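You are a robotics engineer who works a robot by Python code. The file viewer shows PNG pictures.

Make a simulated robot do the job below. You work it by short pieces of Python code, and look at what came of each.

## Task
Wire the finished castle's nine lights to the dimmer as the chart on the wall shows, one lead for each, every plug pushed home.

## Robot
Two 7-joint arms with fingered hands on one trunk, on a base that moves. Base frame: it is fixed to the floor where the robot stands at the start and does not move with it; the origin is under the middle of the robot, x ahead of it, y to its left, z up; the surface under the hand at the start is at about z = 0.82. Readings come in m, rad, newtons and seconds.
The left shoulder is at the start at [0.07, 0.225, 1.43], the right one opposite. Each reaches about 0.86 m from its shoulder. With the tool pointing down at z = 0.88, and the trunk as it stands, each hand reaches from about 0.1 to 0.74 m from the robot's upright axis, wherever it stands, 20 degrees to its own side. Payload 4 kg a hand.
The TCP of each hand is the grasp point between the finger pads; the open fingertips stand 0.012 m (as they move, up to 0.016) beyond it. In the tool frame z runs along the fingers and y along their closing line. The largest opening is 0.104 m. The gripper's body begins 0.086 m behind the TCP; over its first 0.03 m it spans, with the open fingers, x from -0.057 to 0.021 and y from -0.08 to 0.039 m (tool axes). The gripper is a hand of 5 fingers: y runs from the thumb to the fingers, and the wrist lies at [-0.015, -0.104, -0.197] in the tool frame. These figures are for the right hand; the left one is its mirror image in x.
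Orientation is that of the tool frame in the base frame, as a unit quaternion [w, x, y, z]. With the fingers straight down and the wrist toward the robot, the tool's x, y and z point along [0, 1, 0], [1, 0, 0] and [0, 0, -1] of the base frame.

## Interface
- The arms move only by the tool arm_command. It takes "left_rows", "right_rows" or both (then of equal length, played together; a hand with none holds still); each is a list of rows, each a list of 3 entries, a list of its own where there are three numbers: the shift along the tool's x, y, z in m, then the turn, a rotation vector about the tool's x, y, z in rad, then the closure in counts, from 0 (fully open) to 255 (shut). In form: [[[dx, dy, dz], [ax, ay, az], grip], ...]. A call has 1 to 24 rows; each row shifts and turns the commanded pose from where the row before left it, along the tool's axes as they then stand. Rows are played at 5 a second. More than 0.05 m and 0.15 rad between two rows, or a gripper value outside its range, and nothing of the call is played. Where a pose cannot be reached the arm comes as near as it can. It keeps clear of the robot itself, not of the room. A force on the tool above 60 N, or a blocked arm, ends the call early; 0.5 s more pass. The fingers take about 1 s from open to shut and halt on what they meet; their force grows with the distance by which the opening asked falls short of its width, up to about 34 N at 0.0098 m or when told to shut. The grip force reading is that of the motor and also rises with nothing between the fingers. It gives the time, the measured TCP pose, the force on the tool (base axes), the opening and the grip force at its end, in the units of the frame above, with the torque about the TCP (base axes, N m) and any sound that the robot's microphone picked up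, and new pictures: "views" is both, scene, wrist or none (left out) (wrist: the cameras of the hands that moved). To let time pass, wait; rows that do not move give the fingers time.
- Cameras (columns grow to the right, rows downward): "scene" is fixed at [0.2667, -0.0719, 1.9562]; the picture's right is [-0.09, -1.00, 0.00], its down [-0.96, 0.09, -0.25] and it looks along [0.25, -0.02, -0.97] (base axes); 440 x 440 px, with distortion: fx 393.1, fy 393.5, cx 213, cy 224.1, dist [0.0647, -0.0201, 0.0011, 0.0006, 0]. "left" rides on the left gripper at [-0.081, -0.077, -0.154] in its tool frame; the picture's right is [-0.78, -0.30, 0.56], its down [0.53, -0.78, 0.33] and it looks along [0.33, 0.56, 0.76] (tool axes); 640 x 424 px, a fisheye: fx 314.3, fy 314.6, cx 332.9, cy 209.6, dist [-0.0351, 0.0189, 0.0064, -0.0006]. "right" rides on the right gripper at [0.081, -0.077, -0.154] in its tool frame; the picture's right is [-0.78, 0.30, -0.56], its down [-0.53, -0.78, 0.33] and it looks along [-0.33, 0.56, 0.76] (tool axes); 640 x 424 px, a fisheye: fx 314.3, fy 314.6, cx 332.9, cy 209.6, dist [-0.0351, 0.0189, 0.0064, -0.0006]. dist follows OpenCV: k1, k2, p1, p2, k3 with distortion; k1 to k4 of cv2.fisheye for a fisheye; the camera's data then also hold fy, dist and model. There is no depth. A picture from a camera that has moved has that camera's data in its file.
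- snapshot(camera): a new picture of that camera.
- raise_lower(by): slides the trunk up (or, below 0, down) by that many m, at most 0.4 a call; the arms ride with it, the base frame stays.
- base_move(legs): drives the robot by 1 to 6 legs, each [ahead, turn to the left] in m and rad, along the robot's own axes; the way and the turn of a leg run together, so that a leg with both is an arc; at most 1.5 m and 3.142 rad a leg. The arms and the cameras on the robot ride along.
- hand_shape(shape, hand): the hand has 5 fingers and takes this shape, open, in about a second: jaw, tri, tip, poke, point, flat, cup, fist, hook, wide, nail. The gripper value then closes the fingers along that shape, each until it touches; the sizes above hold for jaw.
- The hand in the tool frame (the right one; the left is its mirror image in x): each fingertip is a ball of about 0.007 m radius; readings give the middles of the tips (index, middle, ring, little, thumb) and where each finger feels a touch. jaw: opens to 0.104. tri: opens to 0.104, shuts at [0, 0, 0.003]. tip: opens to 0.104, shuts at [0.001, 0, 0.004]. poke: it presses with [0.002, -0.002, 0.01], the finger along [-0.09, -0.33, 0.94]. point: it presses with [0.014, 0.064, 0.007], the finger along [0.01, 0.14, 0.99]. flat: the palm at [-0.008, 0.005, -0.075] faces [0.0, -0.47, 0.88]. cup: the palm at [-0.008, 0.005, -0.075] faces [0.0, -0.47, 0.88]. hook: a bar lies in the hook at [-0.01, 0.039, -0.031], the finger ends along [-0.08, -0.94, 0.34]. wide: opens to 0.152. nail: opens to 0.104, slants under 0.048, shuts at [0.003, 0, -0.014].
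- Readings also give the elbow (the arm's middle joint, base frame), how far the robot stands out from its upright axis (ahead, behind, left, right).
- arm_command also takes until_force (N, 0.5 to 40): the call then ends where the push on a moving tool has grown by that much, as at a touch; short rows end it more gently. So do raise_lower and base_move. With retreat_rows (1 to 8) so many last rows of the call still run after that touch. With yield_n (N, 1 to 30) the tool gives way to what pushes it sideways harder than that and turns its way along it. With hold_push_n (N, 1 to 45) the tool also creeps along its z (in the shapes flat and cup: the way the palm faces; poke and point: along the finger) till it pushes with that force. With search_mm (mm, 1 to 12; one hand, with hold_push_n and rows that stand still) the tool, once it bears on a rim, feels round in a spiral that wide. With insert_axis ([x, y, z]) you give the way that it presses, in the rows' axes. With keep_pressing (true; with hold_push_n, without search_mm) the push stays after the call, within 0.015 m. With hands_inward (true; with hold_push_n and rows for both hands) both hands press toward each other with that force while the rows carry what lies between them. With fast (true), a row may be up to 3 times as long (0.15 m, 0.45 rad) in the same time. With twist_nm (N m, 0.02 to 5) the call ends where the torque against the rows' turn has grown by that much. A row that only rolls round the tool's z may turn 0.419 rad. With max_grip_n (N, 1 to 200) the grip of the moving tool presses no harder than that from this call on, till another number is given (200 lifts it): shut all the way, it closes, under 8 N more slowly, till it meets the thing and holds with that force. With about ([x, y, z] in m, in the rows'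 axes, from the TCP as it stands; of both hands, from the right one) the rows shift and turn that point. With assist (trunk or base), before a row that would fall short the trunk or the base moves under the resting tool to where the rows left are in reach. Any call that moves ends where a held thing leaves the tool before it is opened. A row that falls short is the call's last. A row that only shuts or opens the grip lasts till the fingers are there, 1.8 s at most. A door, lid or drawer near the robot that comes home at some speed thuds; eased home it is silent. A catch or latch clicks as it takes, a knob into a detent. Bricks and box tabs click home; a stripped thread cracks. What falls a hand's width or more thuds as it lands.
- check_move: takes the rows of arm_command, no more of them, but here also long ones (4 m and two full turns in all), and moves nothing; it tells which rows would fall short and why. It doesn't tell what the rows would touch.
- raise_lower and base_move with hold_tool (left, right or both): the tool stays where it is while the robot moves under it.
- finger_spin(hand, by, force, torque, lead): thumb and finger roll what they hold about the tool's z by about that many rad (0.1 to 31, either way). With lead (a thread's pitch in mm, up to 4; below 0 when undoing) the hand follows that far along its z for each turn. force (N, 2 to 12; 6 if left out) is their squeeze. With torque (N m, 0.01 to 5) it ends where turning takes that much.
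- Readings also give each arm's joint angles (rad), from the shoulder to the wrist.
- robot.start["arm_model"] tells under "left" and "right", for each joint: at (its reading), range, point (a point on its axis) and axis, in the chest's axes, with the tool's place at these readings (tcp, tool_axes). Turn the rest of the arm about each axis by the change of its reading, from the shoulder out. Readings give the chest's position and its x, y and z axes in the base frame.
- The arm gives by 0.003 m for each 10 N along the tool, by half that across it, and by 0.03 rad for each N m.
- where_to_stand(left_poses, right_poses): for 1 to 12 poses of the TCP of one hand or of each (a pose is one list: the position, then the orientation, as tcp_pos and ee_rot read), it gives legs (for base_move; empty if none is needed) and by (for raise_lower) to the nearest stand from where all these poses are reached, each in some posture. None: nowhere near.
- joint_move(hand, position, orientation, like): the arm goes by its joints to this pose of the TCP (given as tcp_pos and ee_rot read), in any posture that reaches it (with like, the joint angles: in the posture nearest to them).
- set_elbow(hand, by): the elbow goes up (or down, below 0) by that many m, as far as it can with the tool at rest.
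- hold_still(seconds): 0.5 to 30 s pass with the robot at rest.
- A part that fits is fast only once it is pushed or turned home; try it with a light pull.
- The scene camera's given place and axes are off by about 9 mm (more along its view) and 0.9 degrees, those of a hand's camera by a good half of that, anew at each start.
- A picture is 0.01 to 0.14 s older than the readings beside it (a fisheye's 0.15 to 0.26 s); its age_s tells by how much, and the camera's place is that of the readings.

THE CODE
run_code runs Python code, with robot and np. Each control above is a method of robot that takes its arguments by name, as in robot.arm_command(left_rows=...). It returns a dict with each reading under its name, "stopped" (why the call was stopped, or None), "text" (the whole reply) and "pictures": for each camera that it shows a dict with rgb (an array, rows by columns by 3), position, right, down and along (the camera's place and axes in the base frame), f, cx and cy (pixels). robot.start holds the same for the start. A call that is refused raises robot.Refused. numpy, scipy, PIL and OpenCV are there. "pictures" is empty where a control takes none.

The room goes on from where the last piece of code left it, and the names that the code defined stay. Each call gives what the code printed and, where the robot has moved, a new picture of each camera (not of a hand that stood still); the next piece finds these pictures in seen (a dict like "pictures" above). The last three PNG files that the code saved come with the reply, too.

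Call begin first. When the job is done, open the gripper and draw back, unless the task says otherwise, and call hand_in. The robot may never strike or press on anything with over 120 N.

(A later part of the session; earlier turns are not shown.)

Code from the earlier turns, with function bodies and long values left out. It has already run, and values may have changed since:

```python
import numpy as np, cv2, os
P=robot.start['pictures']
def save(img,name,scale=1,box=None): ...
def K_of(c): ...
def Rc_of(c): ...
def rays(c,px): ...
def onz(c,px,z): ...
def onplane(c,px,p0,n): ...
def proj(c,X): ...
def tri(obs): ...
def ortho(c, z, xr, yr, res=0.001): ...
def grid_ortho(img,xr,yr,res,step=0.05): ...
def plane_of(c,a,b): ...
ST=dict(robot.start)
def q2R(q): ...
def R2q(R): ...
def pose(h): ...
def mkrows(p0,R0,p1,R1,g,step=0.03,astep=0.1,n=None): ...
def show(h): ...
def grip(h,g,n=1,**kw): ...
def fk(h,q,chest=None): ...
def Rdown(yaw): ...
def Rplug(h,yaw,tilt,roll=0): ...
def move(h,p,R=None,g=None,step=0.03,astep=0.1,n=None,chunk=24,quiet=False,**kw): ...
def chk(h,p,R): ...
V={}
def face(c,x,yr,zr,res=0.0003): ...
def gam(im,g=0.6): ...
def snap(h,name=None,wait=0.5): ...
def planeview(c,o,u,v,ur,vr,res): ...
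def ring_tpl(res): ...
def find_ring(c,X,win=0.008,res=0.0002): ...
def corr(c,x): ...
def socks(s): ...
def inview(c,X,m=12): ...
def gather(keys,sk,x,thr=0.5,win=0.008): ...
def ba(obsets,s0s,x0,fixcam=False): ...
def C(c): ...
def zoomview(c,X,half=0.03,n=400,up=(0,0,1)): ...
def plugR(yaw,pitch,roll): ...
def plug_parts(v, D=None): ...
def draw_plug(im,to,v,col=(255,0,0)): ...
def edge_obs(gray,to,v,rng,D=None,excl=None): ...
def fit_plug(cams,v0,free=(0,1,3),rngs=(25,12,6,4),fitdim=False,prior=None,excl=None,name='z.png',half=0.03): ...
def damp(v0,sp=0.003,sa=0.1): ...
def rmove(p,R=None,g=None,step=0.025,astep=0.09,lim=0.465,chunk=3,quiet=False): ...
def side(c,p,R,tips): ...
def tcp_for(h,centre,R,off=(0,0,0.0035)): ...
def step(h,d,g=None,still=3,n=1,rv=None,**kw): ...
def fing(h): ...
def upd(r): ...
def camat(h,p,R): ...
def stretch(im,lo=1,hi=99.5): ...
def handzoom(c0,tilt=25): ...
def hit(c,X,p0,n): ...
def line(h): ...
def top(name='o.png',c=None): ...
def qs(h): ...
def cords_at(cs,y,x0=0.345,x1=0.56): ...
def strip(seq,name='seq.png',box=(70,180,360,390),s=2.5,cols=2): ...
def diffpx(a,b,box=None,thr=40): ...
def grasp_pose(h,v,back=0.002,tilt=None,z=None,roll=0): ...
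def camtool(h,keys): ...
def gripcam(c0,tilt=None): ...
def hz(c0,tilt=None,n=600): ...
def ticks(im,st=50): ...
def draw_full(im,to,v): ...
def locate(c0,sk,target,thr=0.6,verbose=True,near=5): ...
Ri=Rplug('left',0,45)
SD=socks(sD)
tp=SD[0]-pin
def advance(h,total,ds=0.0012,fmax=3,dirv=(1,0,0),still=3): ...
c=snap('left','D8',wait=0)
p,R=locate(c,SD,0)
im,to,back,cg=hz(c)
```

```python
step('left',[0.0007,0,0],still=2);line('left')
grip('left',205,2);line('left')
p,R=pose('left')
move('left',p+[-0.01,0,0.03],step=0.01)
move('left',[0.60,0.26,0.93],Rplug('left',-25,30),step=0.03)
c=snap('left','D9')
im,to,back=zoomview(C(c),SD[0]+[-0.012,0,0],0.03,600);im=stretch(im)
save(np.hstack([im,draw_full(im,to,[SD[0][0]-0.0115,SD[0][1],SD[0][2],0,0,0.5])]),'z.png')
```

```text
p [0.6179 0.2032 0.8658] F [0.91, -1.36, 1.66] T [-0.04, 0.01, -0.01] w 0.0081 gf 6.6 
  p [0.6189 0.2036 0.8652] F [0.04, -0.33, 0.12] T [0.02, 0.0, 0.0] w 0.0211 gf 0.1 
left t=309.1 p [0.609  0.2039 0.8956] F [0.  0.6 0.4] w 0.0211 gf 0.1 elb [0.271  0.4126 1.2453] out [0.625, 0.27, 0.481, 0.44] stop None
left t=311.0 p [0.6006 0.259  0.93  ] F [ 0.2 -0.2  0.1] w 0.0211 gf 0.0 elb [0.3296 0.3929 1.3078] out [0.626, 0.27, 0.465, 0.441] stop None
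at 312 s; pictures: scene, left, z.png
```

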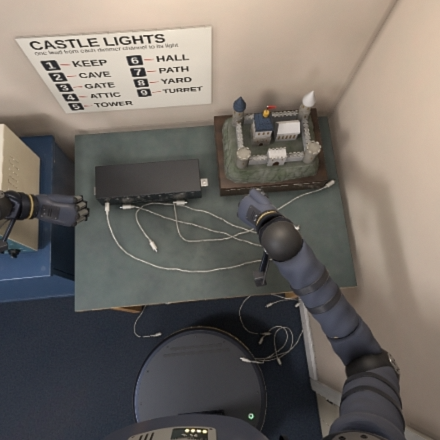

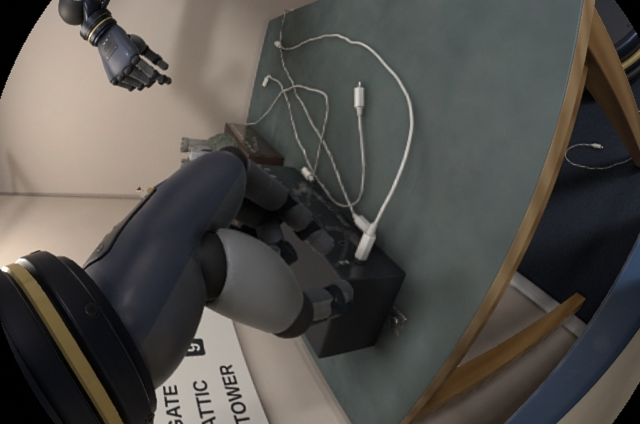

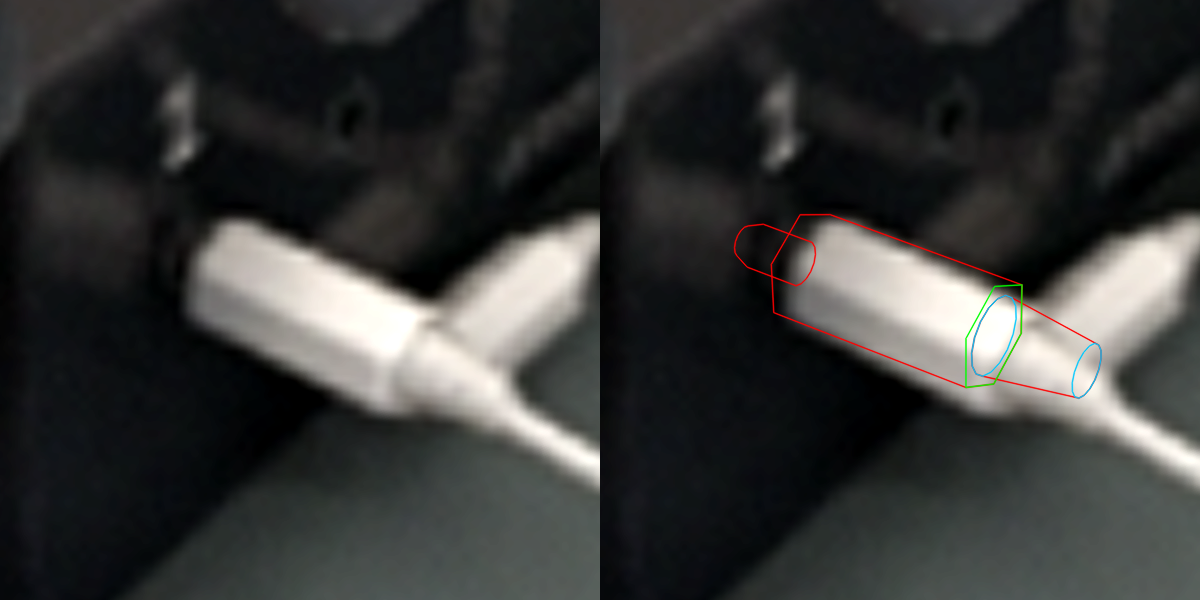

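```python
move('left',[0.60,0.20,0.92],Rplug('left',0,40),step=0.03)
save(np.hstack([cv2.resize(P['scene']['rgb'][100:312,0:100],None,fx=4,fy=4,interpolation=cv2.INTER_CUBIC),cv2.resize(V['G1']['rgb'][0:212,290:500],None,fx=4,fy=4,interpolation=cv2.INTER_CUBIC)]),'m.png')
save(V['A0']['rgb'],'l.png',2);save(V['T3']['rgb'],'l2.png',2)
```

```text
left t=316.4 p [0.6027 0.2005 0.9204] F [ 0.3 -0.6 -0.7] w 0.0211 gf 0.0 elb [0.2887 0.4277 1.2875] out [0.62, 0.27, 0.5, 0.441] stop None
at 317 s; pictures: scene, left, m.png, l.png, l2.png
```

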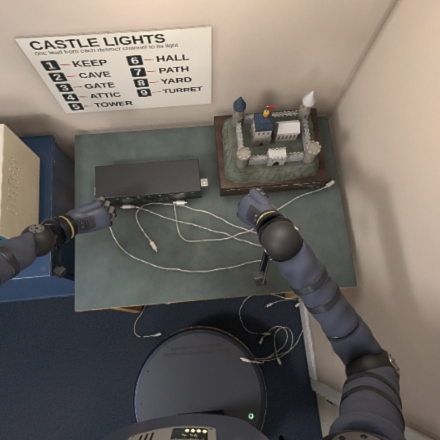

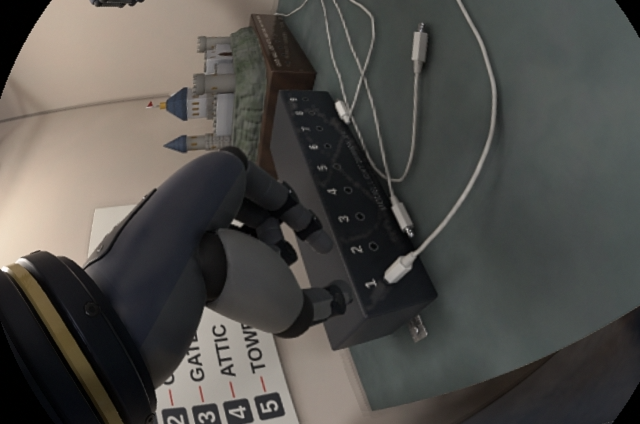

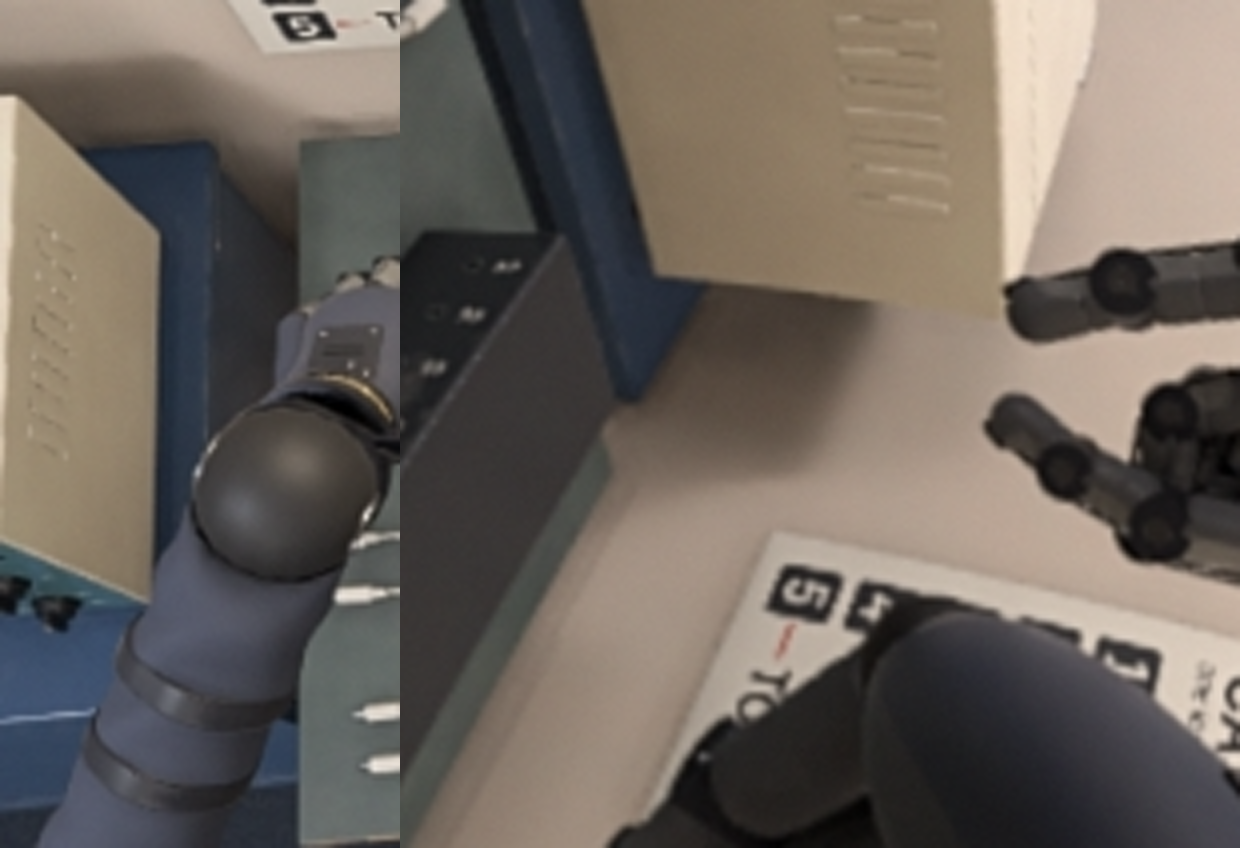

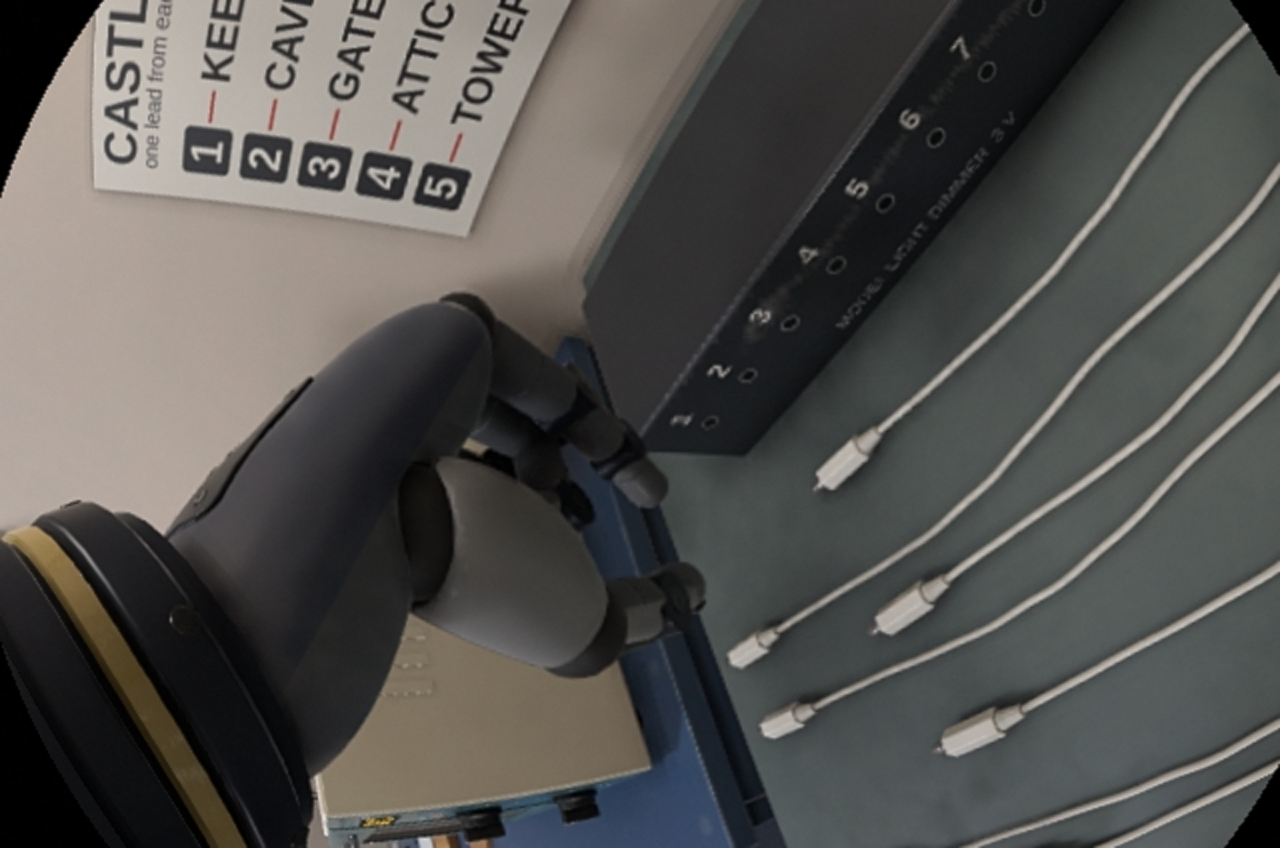

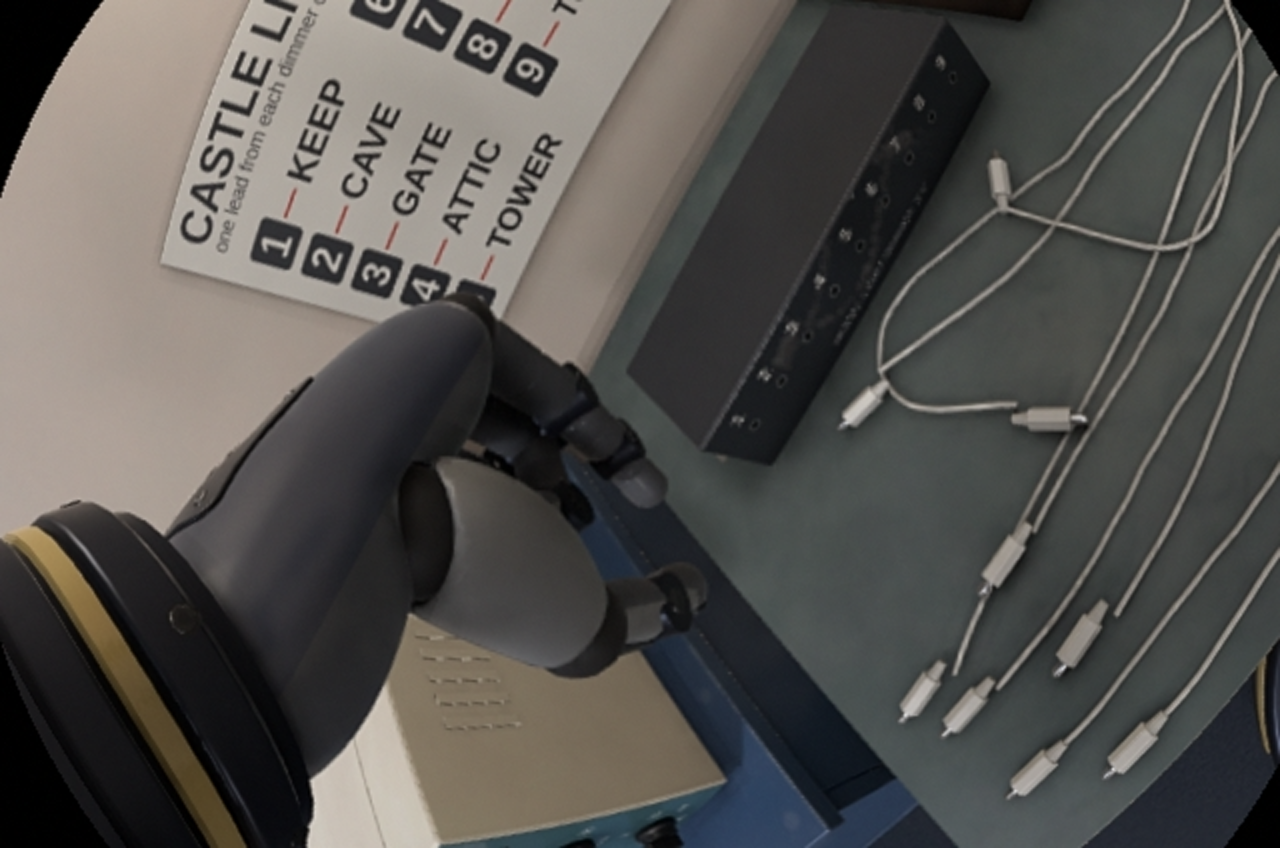

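```python
print('bottom front',tri([(C('A0'),(650/2,767/2)),(C('T3'),(724/2,780/2)),(P['scene'],(150/4,100+602/4))]))
print('top front',tri([(C('A0'),(328/2,818/2)),(C('T3'),(437/2,845/2))]))
print('top back',tri([(V['G1'],(290+602/4,318/4)),(P['scene'],(17/4,100+97/4))]))
print('bottom back',tri([(V['G1'],(290+252/4,272/4)),(P['scene'],(158/4,100+235/4))]))
# second grip, tip centres on the plug's axis
cen=SD[0]+[-0.018,-0.0005,-0.0012]
tp2=tcp_for('left',cen,Ri,off=(-0.001,0,0.0028))
move('left',tp2+[-0.008,0,0.02],Ri,g=205);move('left',tp2,Ri,step=0.008)
c=snap('left','D10');p,R=locate(c,SD,0);print(p-tp2)
im,to,back,cg=hz(c);save(ticks(im),'z.png')
```

```text
bottom front (array([0.5218, 0.4156, 0.8214]), [array([-1.1, -1.3]), array([-0.2, -1.2]), array([-0.1,  1.3])])
top front (array([0.5193, 0.4199, 1.0294]), [array([-0.6, -0.5]), array([0.7, 0.5])])
top back (array([0.8158, 0.4212, 1.021 ]), [array([0.1, 2.3]), array([-1.1,  1.7])])
bottom back (array([0.8188, 0.4242, 0.8029]), [array([0.1, 1.4]), array([-0.6,  1. ])])
left t=320.2 p [0.6107 0.203  0.8813] F [-0.3 -0.7 -0.7] w 0.0211 gf 0.0 elb [0.2676 0.4058 1.2366] out [0.626, 0.27, 0.468, 0.441] stop None
left t=321.5 p [0.6212 0.2027 0.8654] F [-0.2  0.8 -1. ] w 0.0211 gf 0.1 elb [0.2721 0.3825 1.2223] out [0.636, 0.27, 0.446, 0.441] stop None
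  rings [(4, 0.78), (5, 0.83), (6, 0.69)] shift [-0.7265 -0.3282 -0.0886] res 0.5
[-0.0004 -0.001   0.0015]
at 323 s; pictures: scene, left, z.png
```

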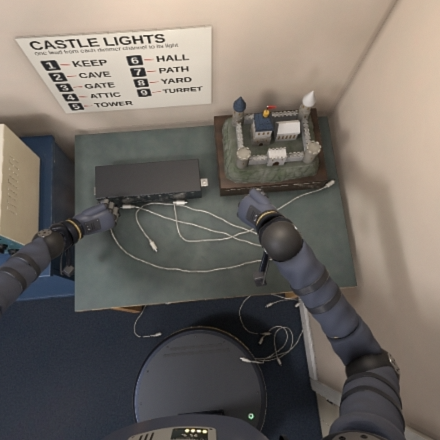

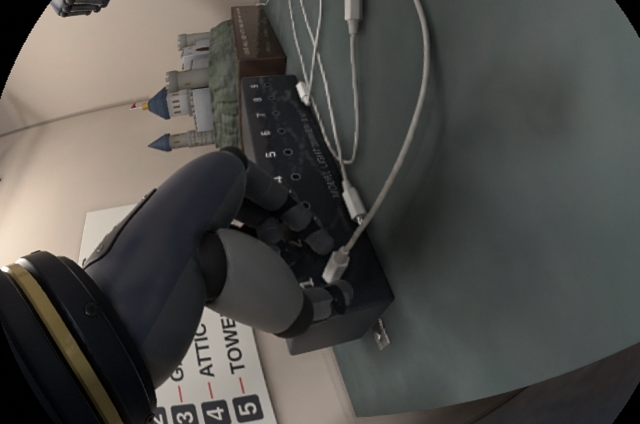

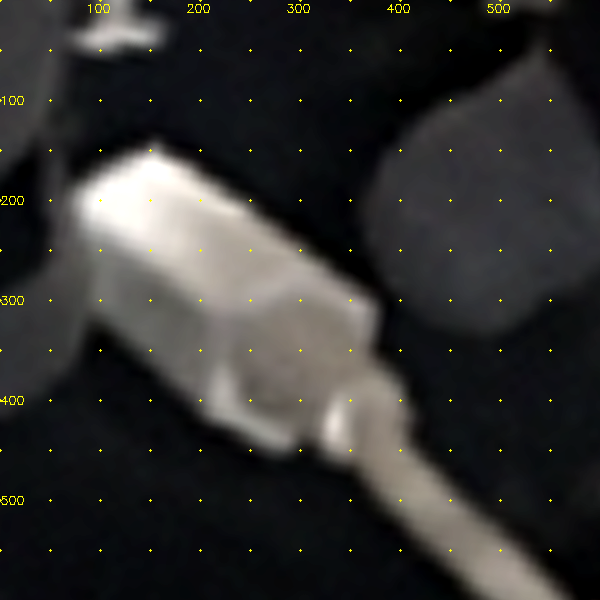

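```python
step('left',[0,0.0005,-0.0035],n=2,still=1)
grip('left',255,3,max_grip_n=28);line('left');fing('left')
c=snap('left','D11',wait=0);z0=ticks(hz(c)[0]);print(locate(c,SD,0)[0])
print(advance('left',0.014,ds=0.0014,fmax=15,still=2))
fing('left')
c=snap('left','D12',wait=0);print(locate(c,SD,0)[0]);save(np.hstack([z0,ticks(hz(c)[0])]),'z.png')
```

```text
p [0.619  0.2038 0.8601] F [0.07, -0.51, 0.11] T [-0.05, -0.01, -0.01] w 0.0067 gf 27.7 
  w 0.0067 gf 27.7 idx [-0.0003, 0.0103, 0.0034] th [-0.0001, -0.0093, 0.0024] touch [[-0.0005, 0.0055, 0.0036], None, None, None, [0.0004, -0.0041, 0.0019]] F [0.07, -0.51, 0.11]
  rings [(4, 0.78), (5, 0.8), (6, 0.78)] shift [-0.7988 -0.9108  0.449 ] res 0.5
[0.6193 0.2029 0.8607]
  p [0.6193 0.2039 0.8602] F [-1.97, -0.73, -0.04] T [0.01, 0.04, -0.03] w 0.0067 gf 27.6 
  p [0.6195 0.204  0.86  ] F [-3.58, -1.09, 0.3] T [0.0, 0.01, -0.05] w 0.0067 gf 27.4 
  p [0.6207 0.2032 0.8601] F [-5.3, -0.79, -0.11] T [-0.01, 0.0, -0.04] w 0.0067 gf 28.3 
  p [0.6211 0.2034 0.8597] F [-6.69, -0.84, 0.04] T [0.02, -0.02, -0.05] w 0.0067 gf 27.7 
  p [0.622  0.2033 0.8615] F [-9.05, -0.66, 0.03] T [-0.01, 0.03, -0.02] w 0.0068 gf 27.8 
!! heard: snap
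  p [0.6246 0.2028 0.8602] F [-7.09, -0.19, -0.32] T [0.03, -0.03, -0.01] w 0.0068 gf 28.3 
  p [0.6252 0.2034 0.8612] F [-7.29, -0.25, -0.08] T [-0.01, 0.04, -0.03] w 0.0068 gf 28.0 
  p [0.6256 0.2031 0.8611] F [-9.15, -0.33, 0.0] T [-0.01, -0.03, 0.01] w 0.007 gf 28.2 
  p [0.6264 0.2024 0.8609] F [-10.77, -0.07, 1.35] T [0.03, 0.04, 0.0] w 0.0074 gf 27.7 
  p [0.6266 0.2024 0.8613] F [-12.25, -0.22, 0.46] T [-0.02, 0.03, -0.01] w 0.0074 gf 28.0 
end
  w 0.0074 gf 28.0 idx [-0.0009, 0.0092, 0.0041] th [-0.0009, -0.0096, 0.0017] touch [[-0.0008, 0.0053, 0.0034], None, None, None, [-0.0011, -0.0057, 0.0004]] F [-12.25, -0.22, 0.46]
  rings [(4, 0.77), (5, 0.79), (6, 0.72)] shift [-0.8304 -0.3086 -0.4021] res 0.6
[0.6255 0.2031 0.8608]
at 339 s; pictures: scene, left, z.png
```

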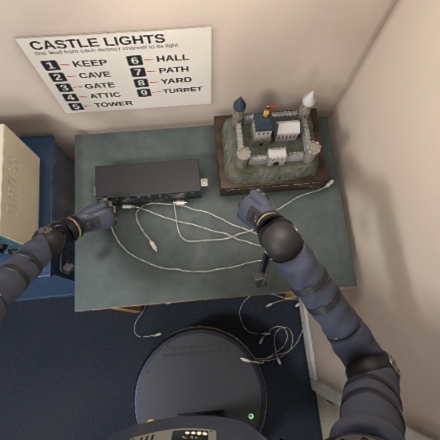

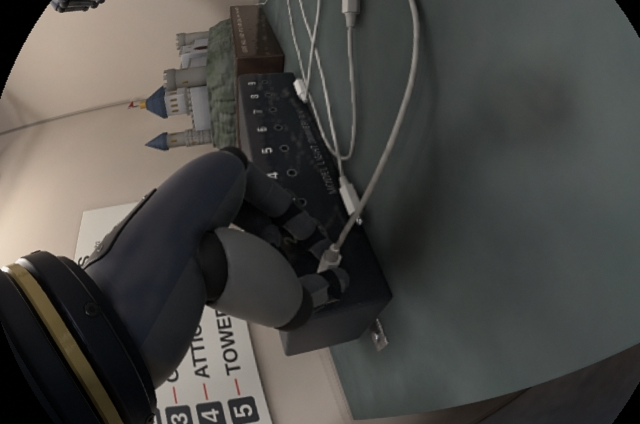

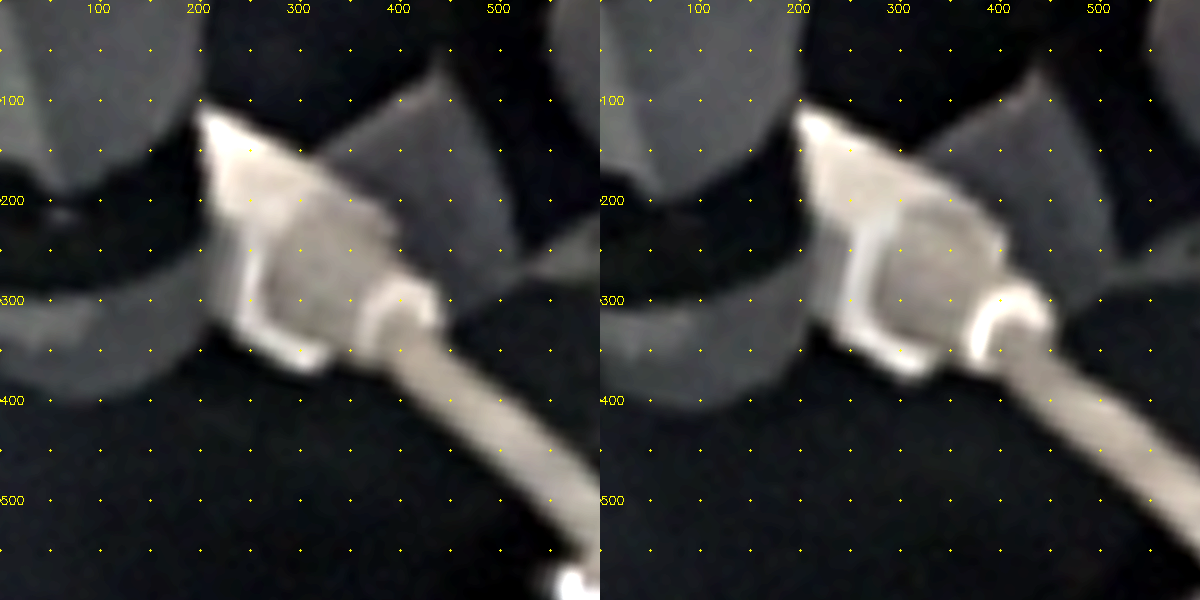

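```python
def unload(h,target=0.0,dirv=(1,0,0),tol=0.9,n=6):
    dirv=np.array(dirv,float)
    for i in range(n):
        F=np.array(ST[h+'_mean force']);e=F-dirv*target
        if np.abs(e).max()<tol: break
        d=np.clip(e/np.array([1.6,2.5,2.5])*0.001,-0.004,0.004)
        step(h,d,still=3);line(h)
unload('left');unload('left',3.0);unload('left')
grip('left',205,2);line('left')
p,R=pose('left')
move('left',p+[-0.008,0,0.03],step=0.01)
move('left',[0.62,0.17,0.92],Rplug('left',25,35),step=0.03)
c=snap('left','D13')
def seatview(c,X,half=0.025,n=500):
    im,to,back=zoomview(C(c),X+[-0.012,0,0],half,n);im=stretch(im)
    return np.hstack([im,draw_plug(im.copy(),to,[X[0]-0.0115,X[1],X[2],0,0,0.5])])
save(seatview(c,SD[0]),'z.png');top(c=qs('scene'));
```

```text
p [0.6263 0.2023 0.8613] F [-8.51, -0.2, 0.66] T [-0.02, 0.03, -0.03] w 0.0074 gf 28.3 
  p [0.6252 0.2017 0.8613] F [-2.71, -1.29, 0.13] T [-0.02, 0.06, 0.0] w 0.0073 gf 28.3 
  p [0.6238 0.2034 0.8608] F [-1.19, -1.52, -0.08] T [-0.01, 0.0, 0.02] w 0.0078 gf 16.9 
  p [0.6229 0.2024 0.8612] F [0.2, -1.36, 0.31] T [0.0, 0.03, -0.01] w 0.0069 gf 12.3 
  p [0.6232 0.2021 0.8612] F [-0.14, 0.82, 0.32] T [-0.02, -0.03, 0.03] w 0.0073 gf 12.5 
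  p [0.623  0.2021 0.8609] F [2.97, 0.17, -0.1] T [0.01, 0.0, -0.03] w 0.0059 gf 28.1 
  p [0.6247 0.2012 0.8608] F [1.27, -0.23, 0.32] T [0.02, 0.0, 0.04] w 0.0073 gf 12.7 
  p [0.6249 0.2012 0.8606] F [-0.16, -0.37, 0.17] T [0.0, 0.01, -0.03] w 0.0084 gf 13.1 
  p [0.6249 0.2014 0.8607] F [-0.21, -0.43, -0.24] T [0.0, 0.01, 0.02] w 0.0212 gf 0.1 
left t=354.7 p [0.6165 0.2021 0.8939] F [-0.5  0.9  0.7] w 0.0212 gf 0.1 elb [0.2712 0.4062 1.2436] out [0.632, 0.27, 0.47, 0.441] stop None
left t=356.4 p [0.621  0.1696 0.9185] F [-0.3  0.6  0.5] w 0.0212 gf 0.1 elb [0.2977 0.3996 1.2616] out [0.651, 0.27, 0.468, 0.441] stop None
at 358 s; pictures: scene, left, z.png, o.png
```

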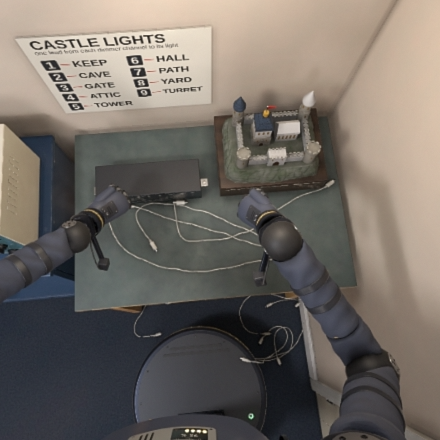

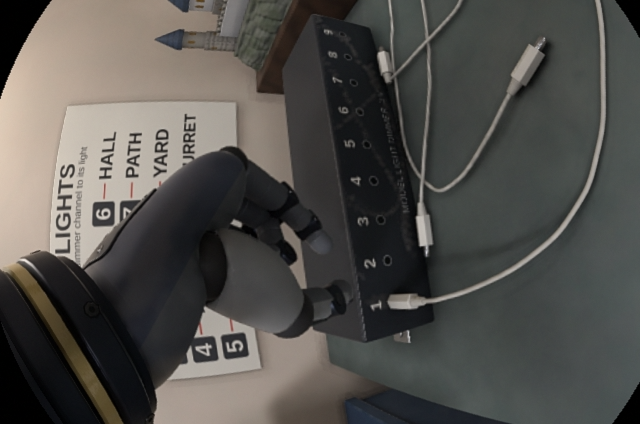

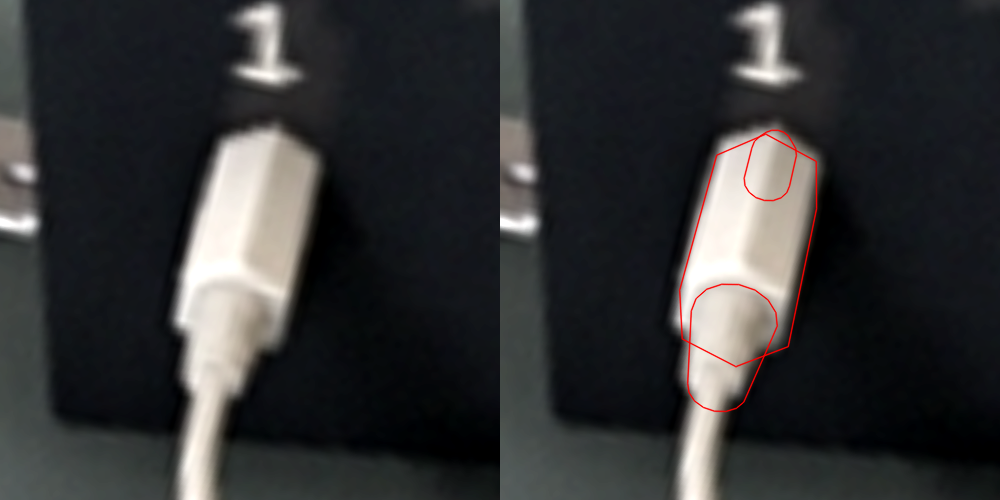

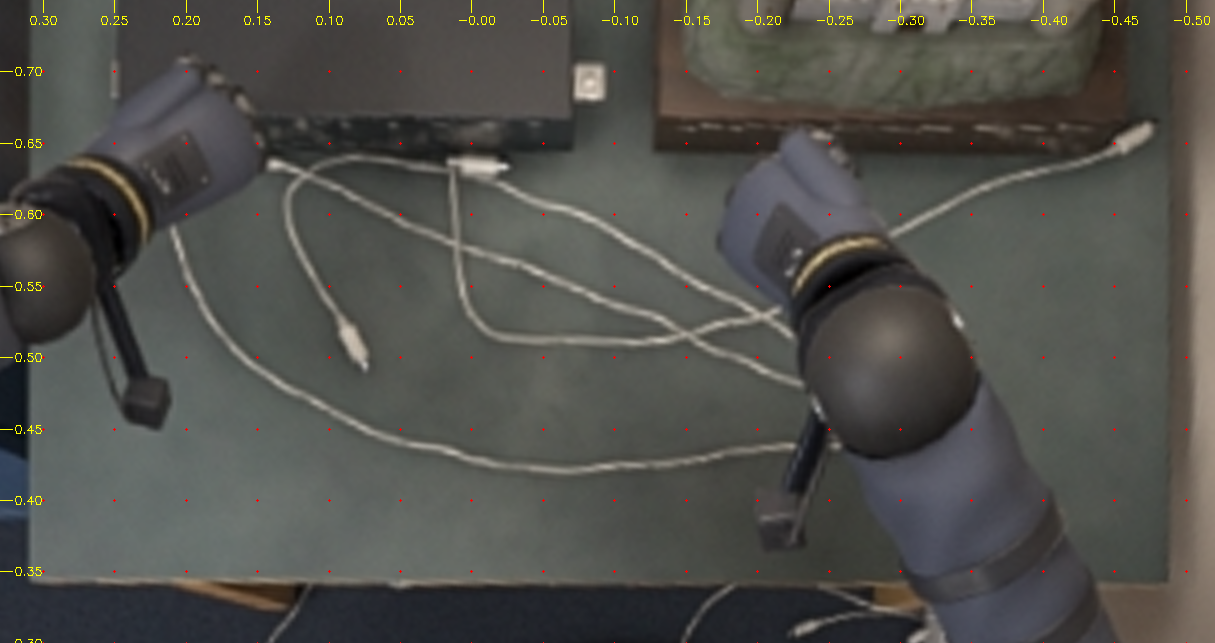

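```python
def tipw(h,i=0):
    p,R=pose(h);return p+R@np.array(ST[h+'_fingertips'][i])
def finger_to(h,X,R,i=0,**kw):
    return move(h,np.array(X)-R@np.array(ST[h+'_fingertips'][i]),R,**kw)
Rk=Rplug('left',90,30,8)
move('left',[0.57,0.14,0.93],Rk,g=0,step=0.03,astep=0.12)
grip('left',0,2);print(ST['left_fingertips'])
finger_to('left',[0.628,0.138,0.90],Rk)
finger_to('left',[0.6305,0.138,0.85],Rk,step=0.01,until_force=4);print(tipw('left'))
c=snap('left','K1');save(C(c)['rgb'],'l.png',3,(230,80,520,330))
```

```text
left t=363.4 p [0.5677 0.139  0.9296] F [ 0.   0.9 -0.2] w 0.0981 gf 0.1 elb [0.3051 0.2914 1.2059] out [0.635, 0.27, 0.366, 0.441] stop None
[[0.0003, 0.0592, 0.003], [0.009, -0.0042, -0.0468], [0.0247, -0.0066, -0.0559], [0.0364, -0.0079, -0.062], [-0.0004, -0.0595, 0.0009]]
left t=365.2 p [0.5714 0.1374 0.91  ] F [1.1 0.4 0. ] w 0.0981 gf 0.1 elb [0.3051 0.2744 1.2026] out [0.637, 0.27, 0.354, 0.441] stop None
left t=367.8 p [0.5711 0.1361 0.8613] F [ 0.2 -0.9 -0.1] w 0.0981 gf 0.1 elb [0.2964 0.2483 1.1924] out [0.638, 0.27, 0.324, 0.441] stop None
[0.6294 0.1378 0.8505]
at 369 s; pictures: scene, left, l.png
```

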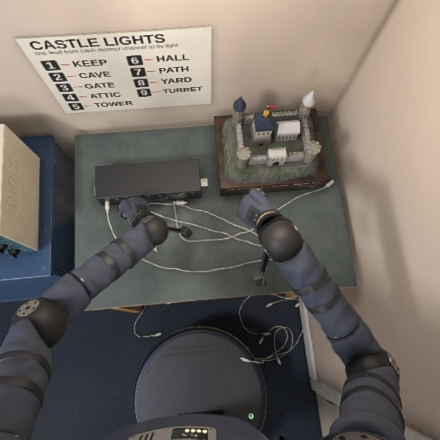

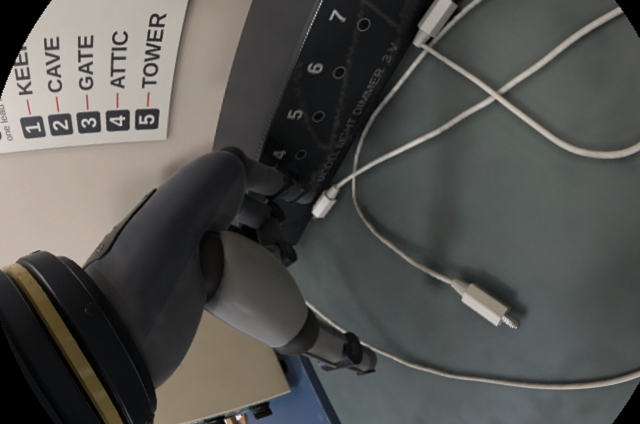

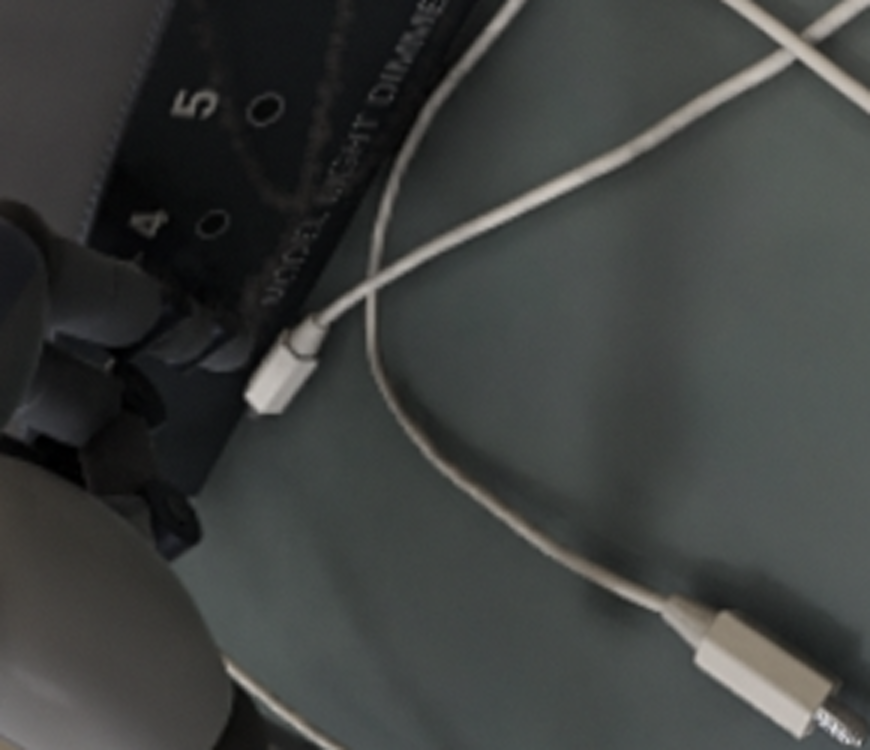

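```python
step('left',[0.002,0,0],still=2);line('left')
p,R=pose('left')
move('left',p+[0,0,-0.022],step=0.002,until_force=2.5);print(tipw('left'))
def rake(h,d,n,fz=2.0,zmin=0.8275,i=0):
    d=np.array(d,float)/n
    for k in range(n):
        F=ST.get(h+'_mean force',[0,0,0]);z=tipw(h,i)[2]
        dz=float(np.clip((F[2]-fz)/2.7*0.001*1.3,-0.0015,0.002))
        if z<zmin and dz<0: dz=0
        step(h,d+[0,0,dz],n=2,still=2)
        print('  tip',tipw(h,i),'F',ST[h+'_mean force'],ST['stopped'] or '')
        if ST['stopped']: break
step('left',[0,0,-0.001],still=3);line('left');fing('left')
rake('left',[-0.02,0,0],5)
c=snap('left','K2',wait=0);save(C(c)['rgb'],'l.png',3,(230,80,520,330))
```

```text
p [0.5736 0.1348 0.8611] F [-0.32, 0.26, -0.19] T [-0.02, -0.05, 0.02] w 0.0981 gf 0.2 
left t=375.4 p [0.5755 0.1364 0.8383] F [-0.6 -0.7 -0.3] w 0.0981 gf 0.1 elb [0.2959 0.2245 1.185 ] out [0.642, 0.27, 0.308, 0.441] stop None
[0.6338 0.1381 0.8275]
  p [0.5752 0.1366 0.8367] F [-0.25, -0.08, -0.27] T [-0.02, -0.04, 0.0] w 0.0981 gf 0.0 
  w 0.0981 gf 0.0 idx [0.0003, 0.0592, 0.003] th [-0.0004, -0.0595, 0.0009] touch None F [-0.25, -0.08, -0.27]
  tip [0.6299 0.1379 0.8267] F [0.48, 0.17, -0.04] 
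  tip [0.6257 0.1368 0.8268] F [0.07, -0.4, 0.15] 
  tip [0.6203 0.1375 0.8272] F [-0.25, 0.17, -0.16] 
  tip [0.6172 0.1376 0.8277] F [-0.06, -0.01, -0.25] 
  tip [0.6121 0.1382 0.8264] F [-0.45, -0.33, 0.49]
at 383 s; pictures: scene, left, l.png
```

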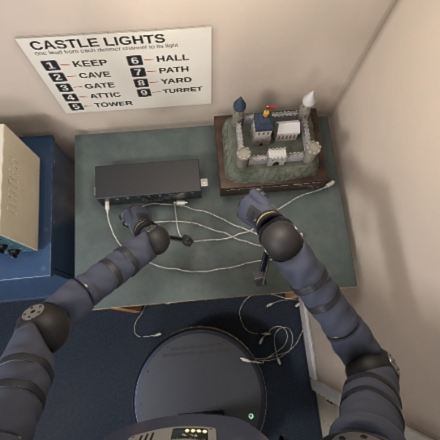

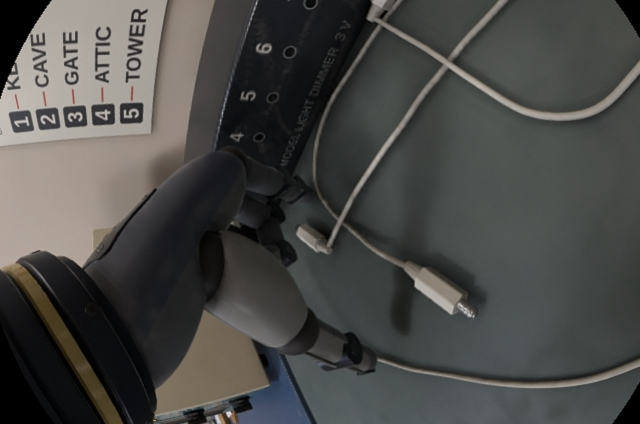

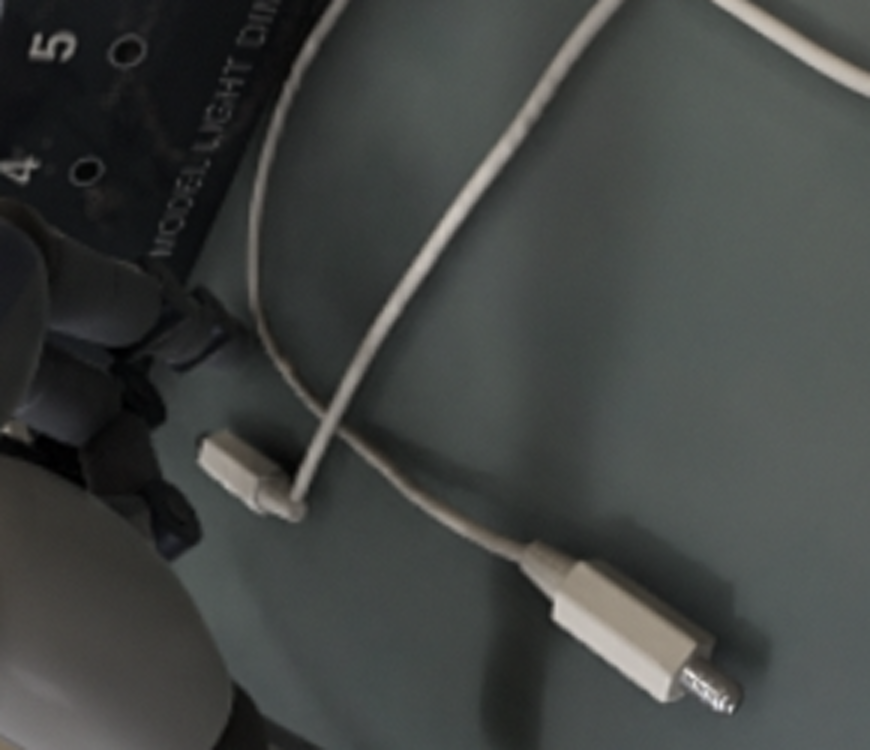

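```python
p,R=pose('left');move('left',p+[-0.002,0,0.04],step=0.01)
move('left',[0.57,0.13,0.92],Rplug('left',45,20),g=203,step=0.03,astep=0.12)
c=snap('left','C0');top(c=qs('scene'))
def omap(c,xr,yr,name='o2.png',res=0.0003,z=0.826):
    im=grid_ortho(ortho(C(c),z,xr,yr,res),xr,yr,res,0.02);save(im,name);return im
omap(c,(0.44,0.66),(-0.06,0.26));
```

```text
left t=386.7 p [0.5514 0.1361 0.8779] F [-0.9  0.1  0.2] w 0.0981 gf 0.1 elb [0.2946 0.2761 1.1871] out [0.619, 0.27, 0.348, 0.441] stop None
left t=388.9 p [0.5712 0.129  0.9189] F [-0.1  0.4  0.9] w 0.0197 gf 0.1 elb [0.2826 0.3883 1.2377] out [0.613, 0.27, 0.459, 0.441] stop None
at 391 s; pictures: scene, left, o.png, o2.png
```

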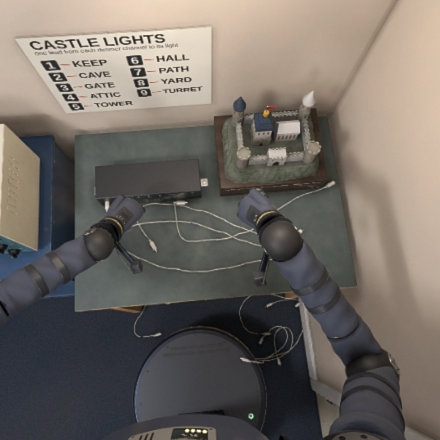

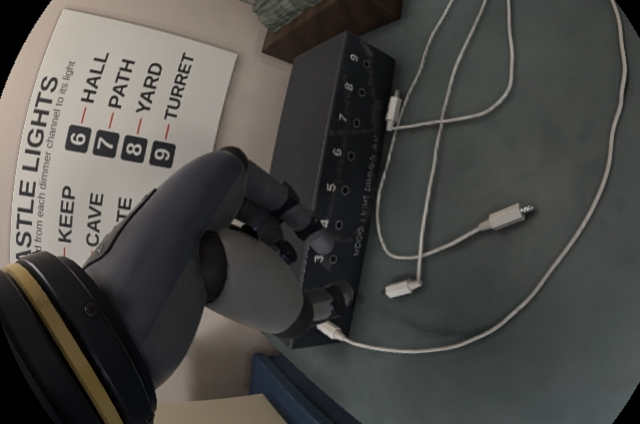

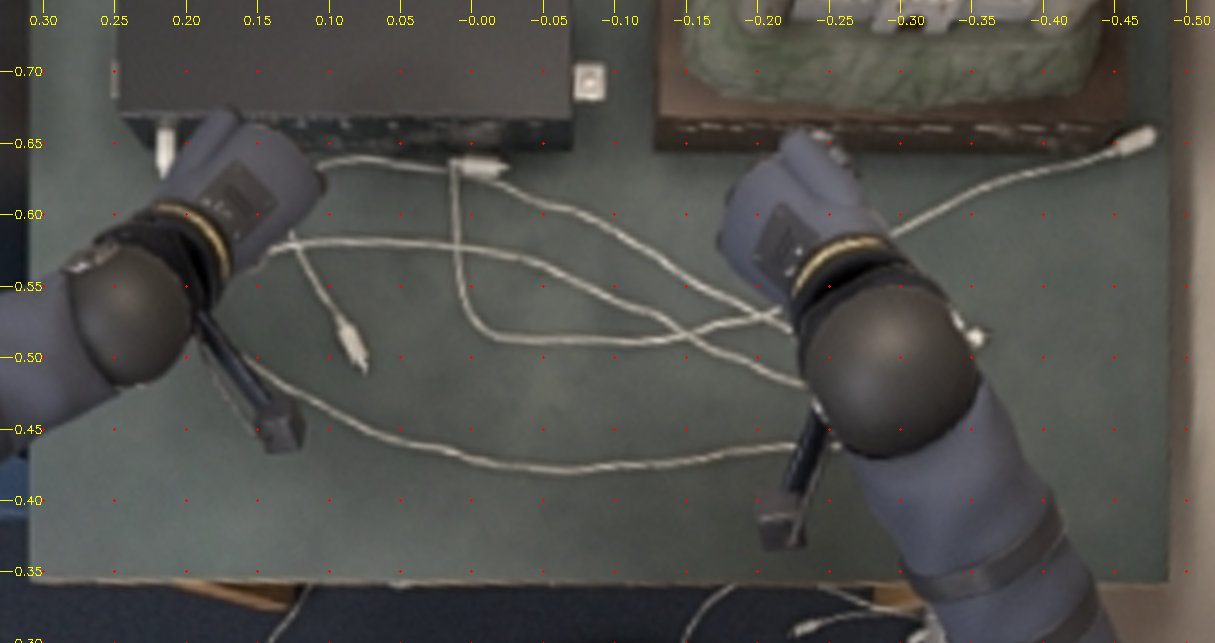

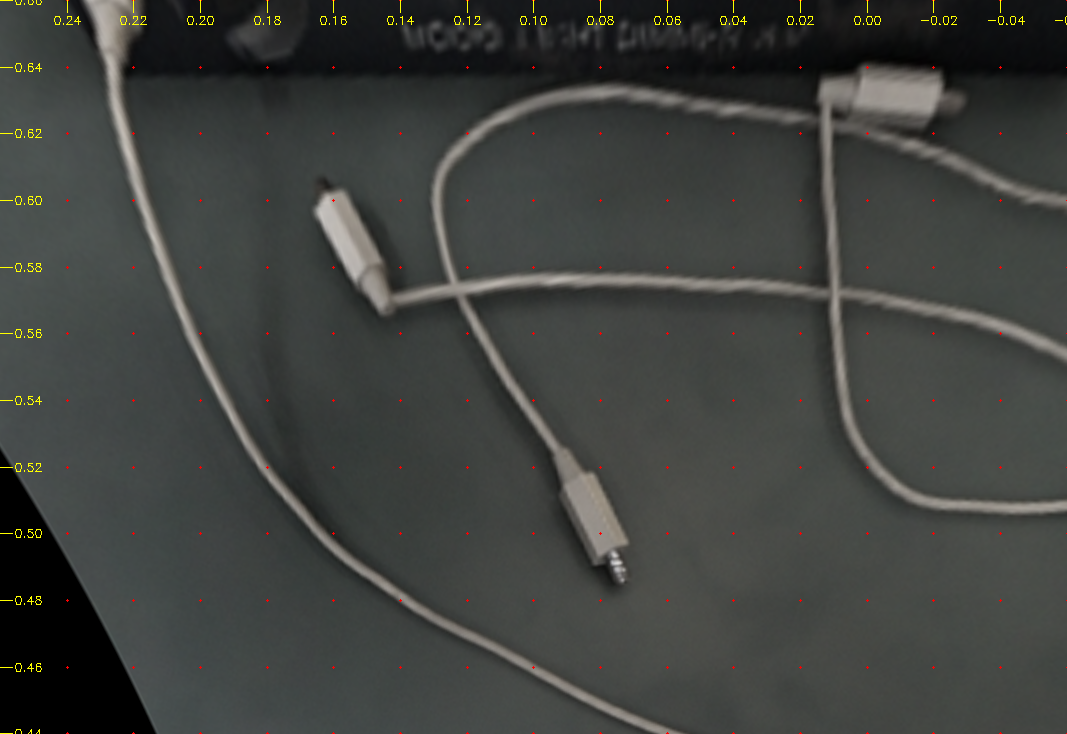

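```python
ZP=0.8265
def fit_table(cams,x,y,yaw,z=None,name='z.png'):
    v0=[x,y,ZP if z is None else z,np.radians(yaw),0,0]
    v=fit_plug([C(c) for c in cams],v0,rngs=(22,12,8,6),prior=damp(v0,0.01,0.3),name=name)
    return v
def pick(h,v,back=0.003,gopen=203,fmax=15,lift=0.008,tilt=None,roll=0,mv=None,zs=0.82):
    mv=mv or (lambda *a,**k:move(h,*a,**k))
    p,R=grasp_pose(h,v,back,tilt,z=zs+0.035,roll=roll)
    mv(p+[0,0,0.02],R,g=gopen)
    move(h,p+[0,0,-0.015],R,step=0.012,quiet=True)
    p,R=grasp_pose(h,v,back,tilt,z=zs+0.002,roll=roll)
    r=move(h,p,R,step=0.002,until_force=2.5,quiet=True)
    r=step(h,[0,0,-0.001],still=3);line(h);print('  tips',tipw(h,0),tipw(h,4),ST.get(h+'_touch'))
    c=snap(h,'pre',wait=0);z0=ticks(hz(c,tilt)[0])
    if max(tipw(h,0)[2],tipw(h,4)[2])>zs+0.012:
        print('too high, not closing');save(z0,'z.png');return False
    r=grip(h,255,3,max_grip_n=fmax);line(h)
    r=step(h,[0,0,lift],n=4,still=3);line(h);fing(h)
    c=snap(h,'held',wait=0);save(np.hstack([z0,ticks(hz(c,tilt)[0])]),'z.png')
    return ST[h+'_grip_width']>0.004
vC=fit_table(['C0'],0.589,0.155,28,name='f.png')
pick('left',vC)
```

```text
plug [0.5879 0.1545 0.8265] [27.3  0.   0. ] n [42] med 1.53
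left t=395.0 p [0.5822 0.1519 0.8765] F [-0.1  0.   0.3] w 0.0214 gf 0.1 elb [0.2427 0.38   1.1955] out [0.606, 0.27, 0.452, 0.441] stop None
  p [0.5838 0.1506 0.8306] F [-1.01, -0.52, 3.57] T [0.08, 0.02, -0.02] w 0.0199 gf 0.0 
  tips [0.5943 0.1369 0.8284] [0.5781 0.1678 0.8287] [None, None, None, None, [-0.0029, -0.0201, 0.0126]]
  p [0.5835 0.1504 0.831 ] F [0.23, -0.52, 3.62] T [-0.02, -0.05, -0.01] w 0.0073 gf 15.0 
  p [0.5828 0.1524 0.8373] F [-0.14, -0.33, 0.27] T [0.0, 0.0, 0.01] w 0.0071 gf 6.7 
  w 0.0071 gf 6.7 idx [-0.0019, 0.0102, 0.0048] th [-0.0001, -0.0116, 0.0032] touch [[-0.0019, 0.0051, 0.0048], None, None, None, [-0.001, -0.006, 0.0041]] F [-0.14, -0.33, 0.27]
at 405 s; pictures: scene, left, f.png, z.png
```

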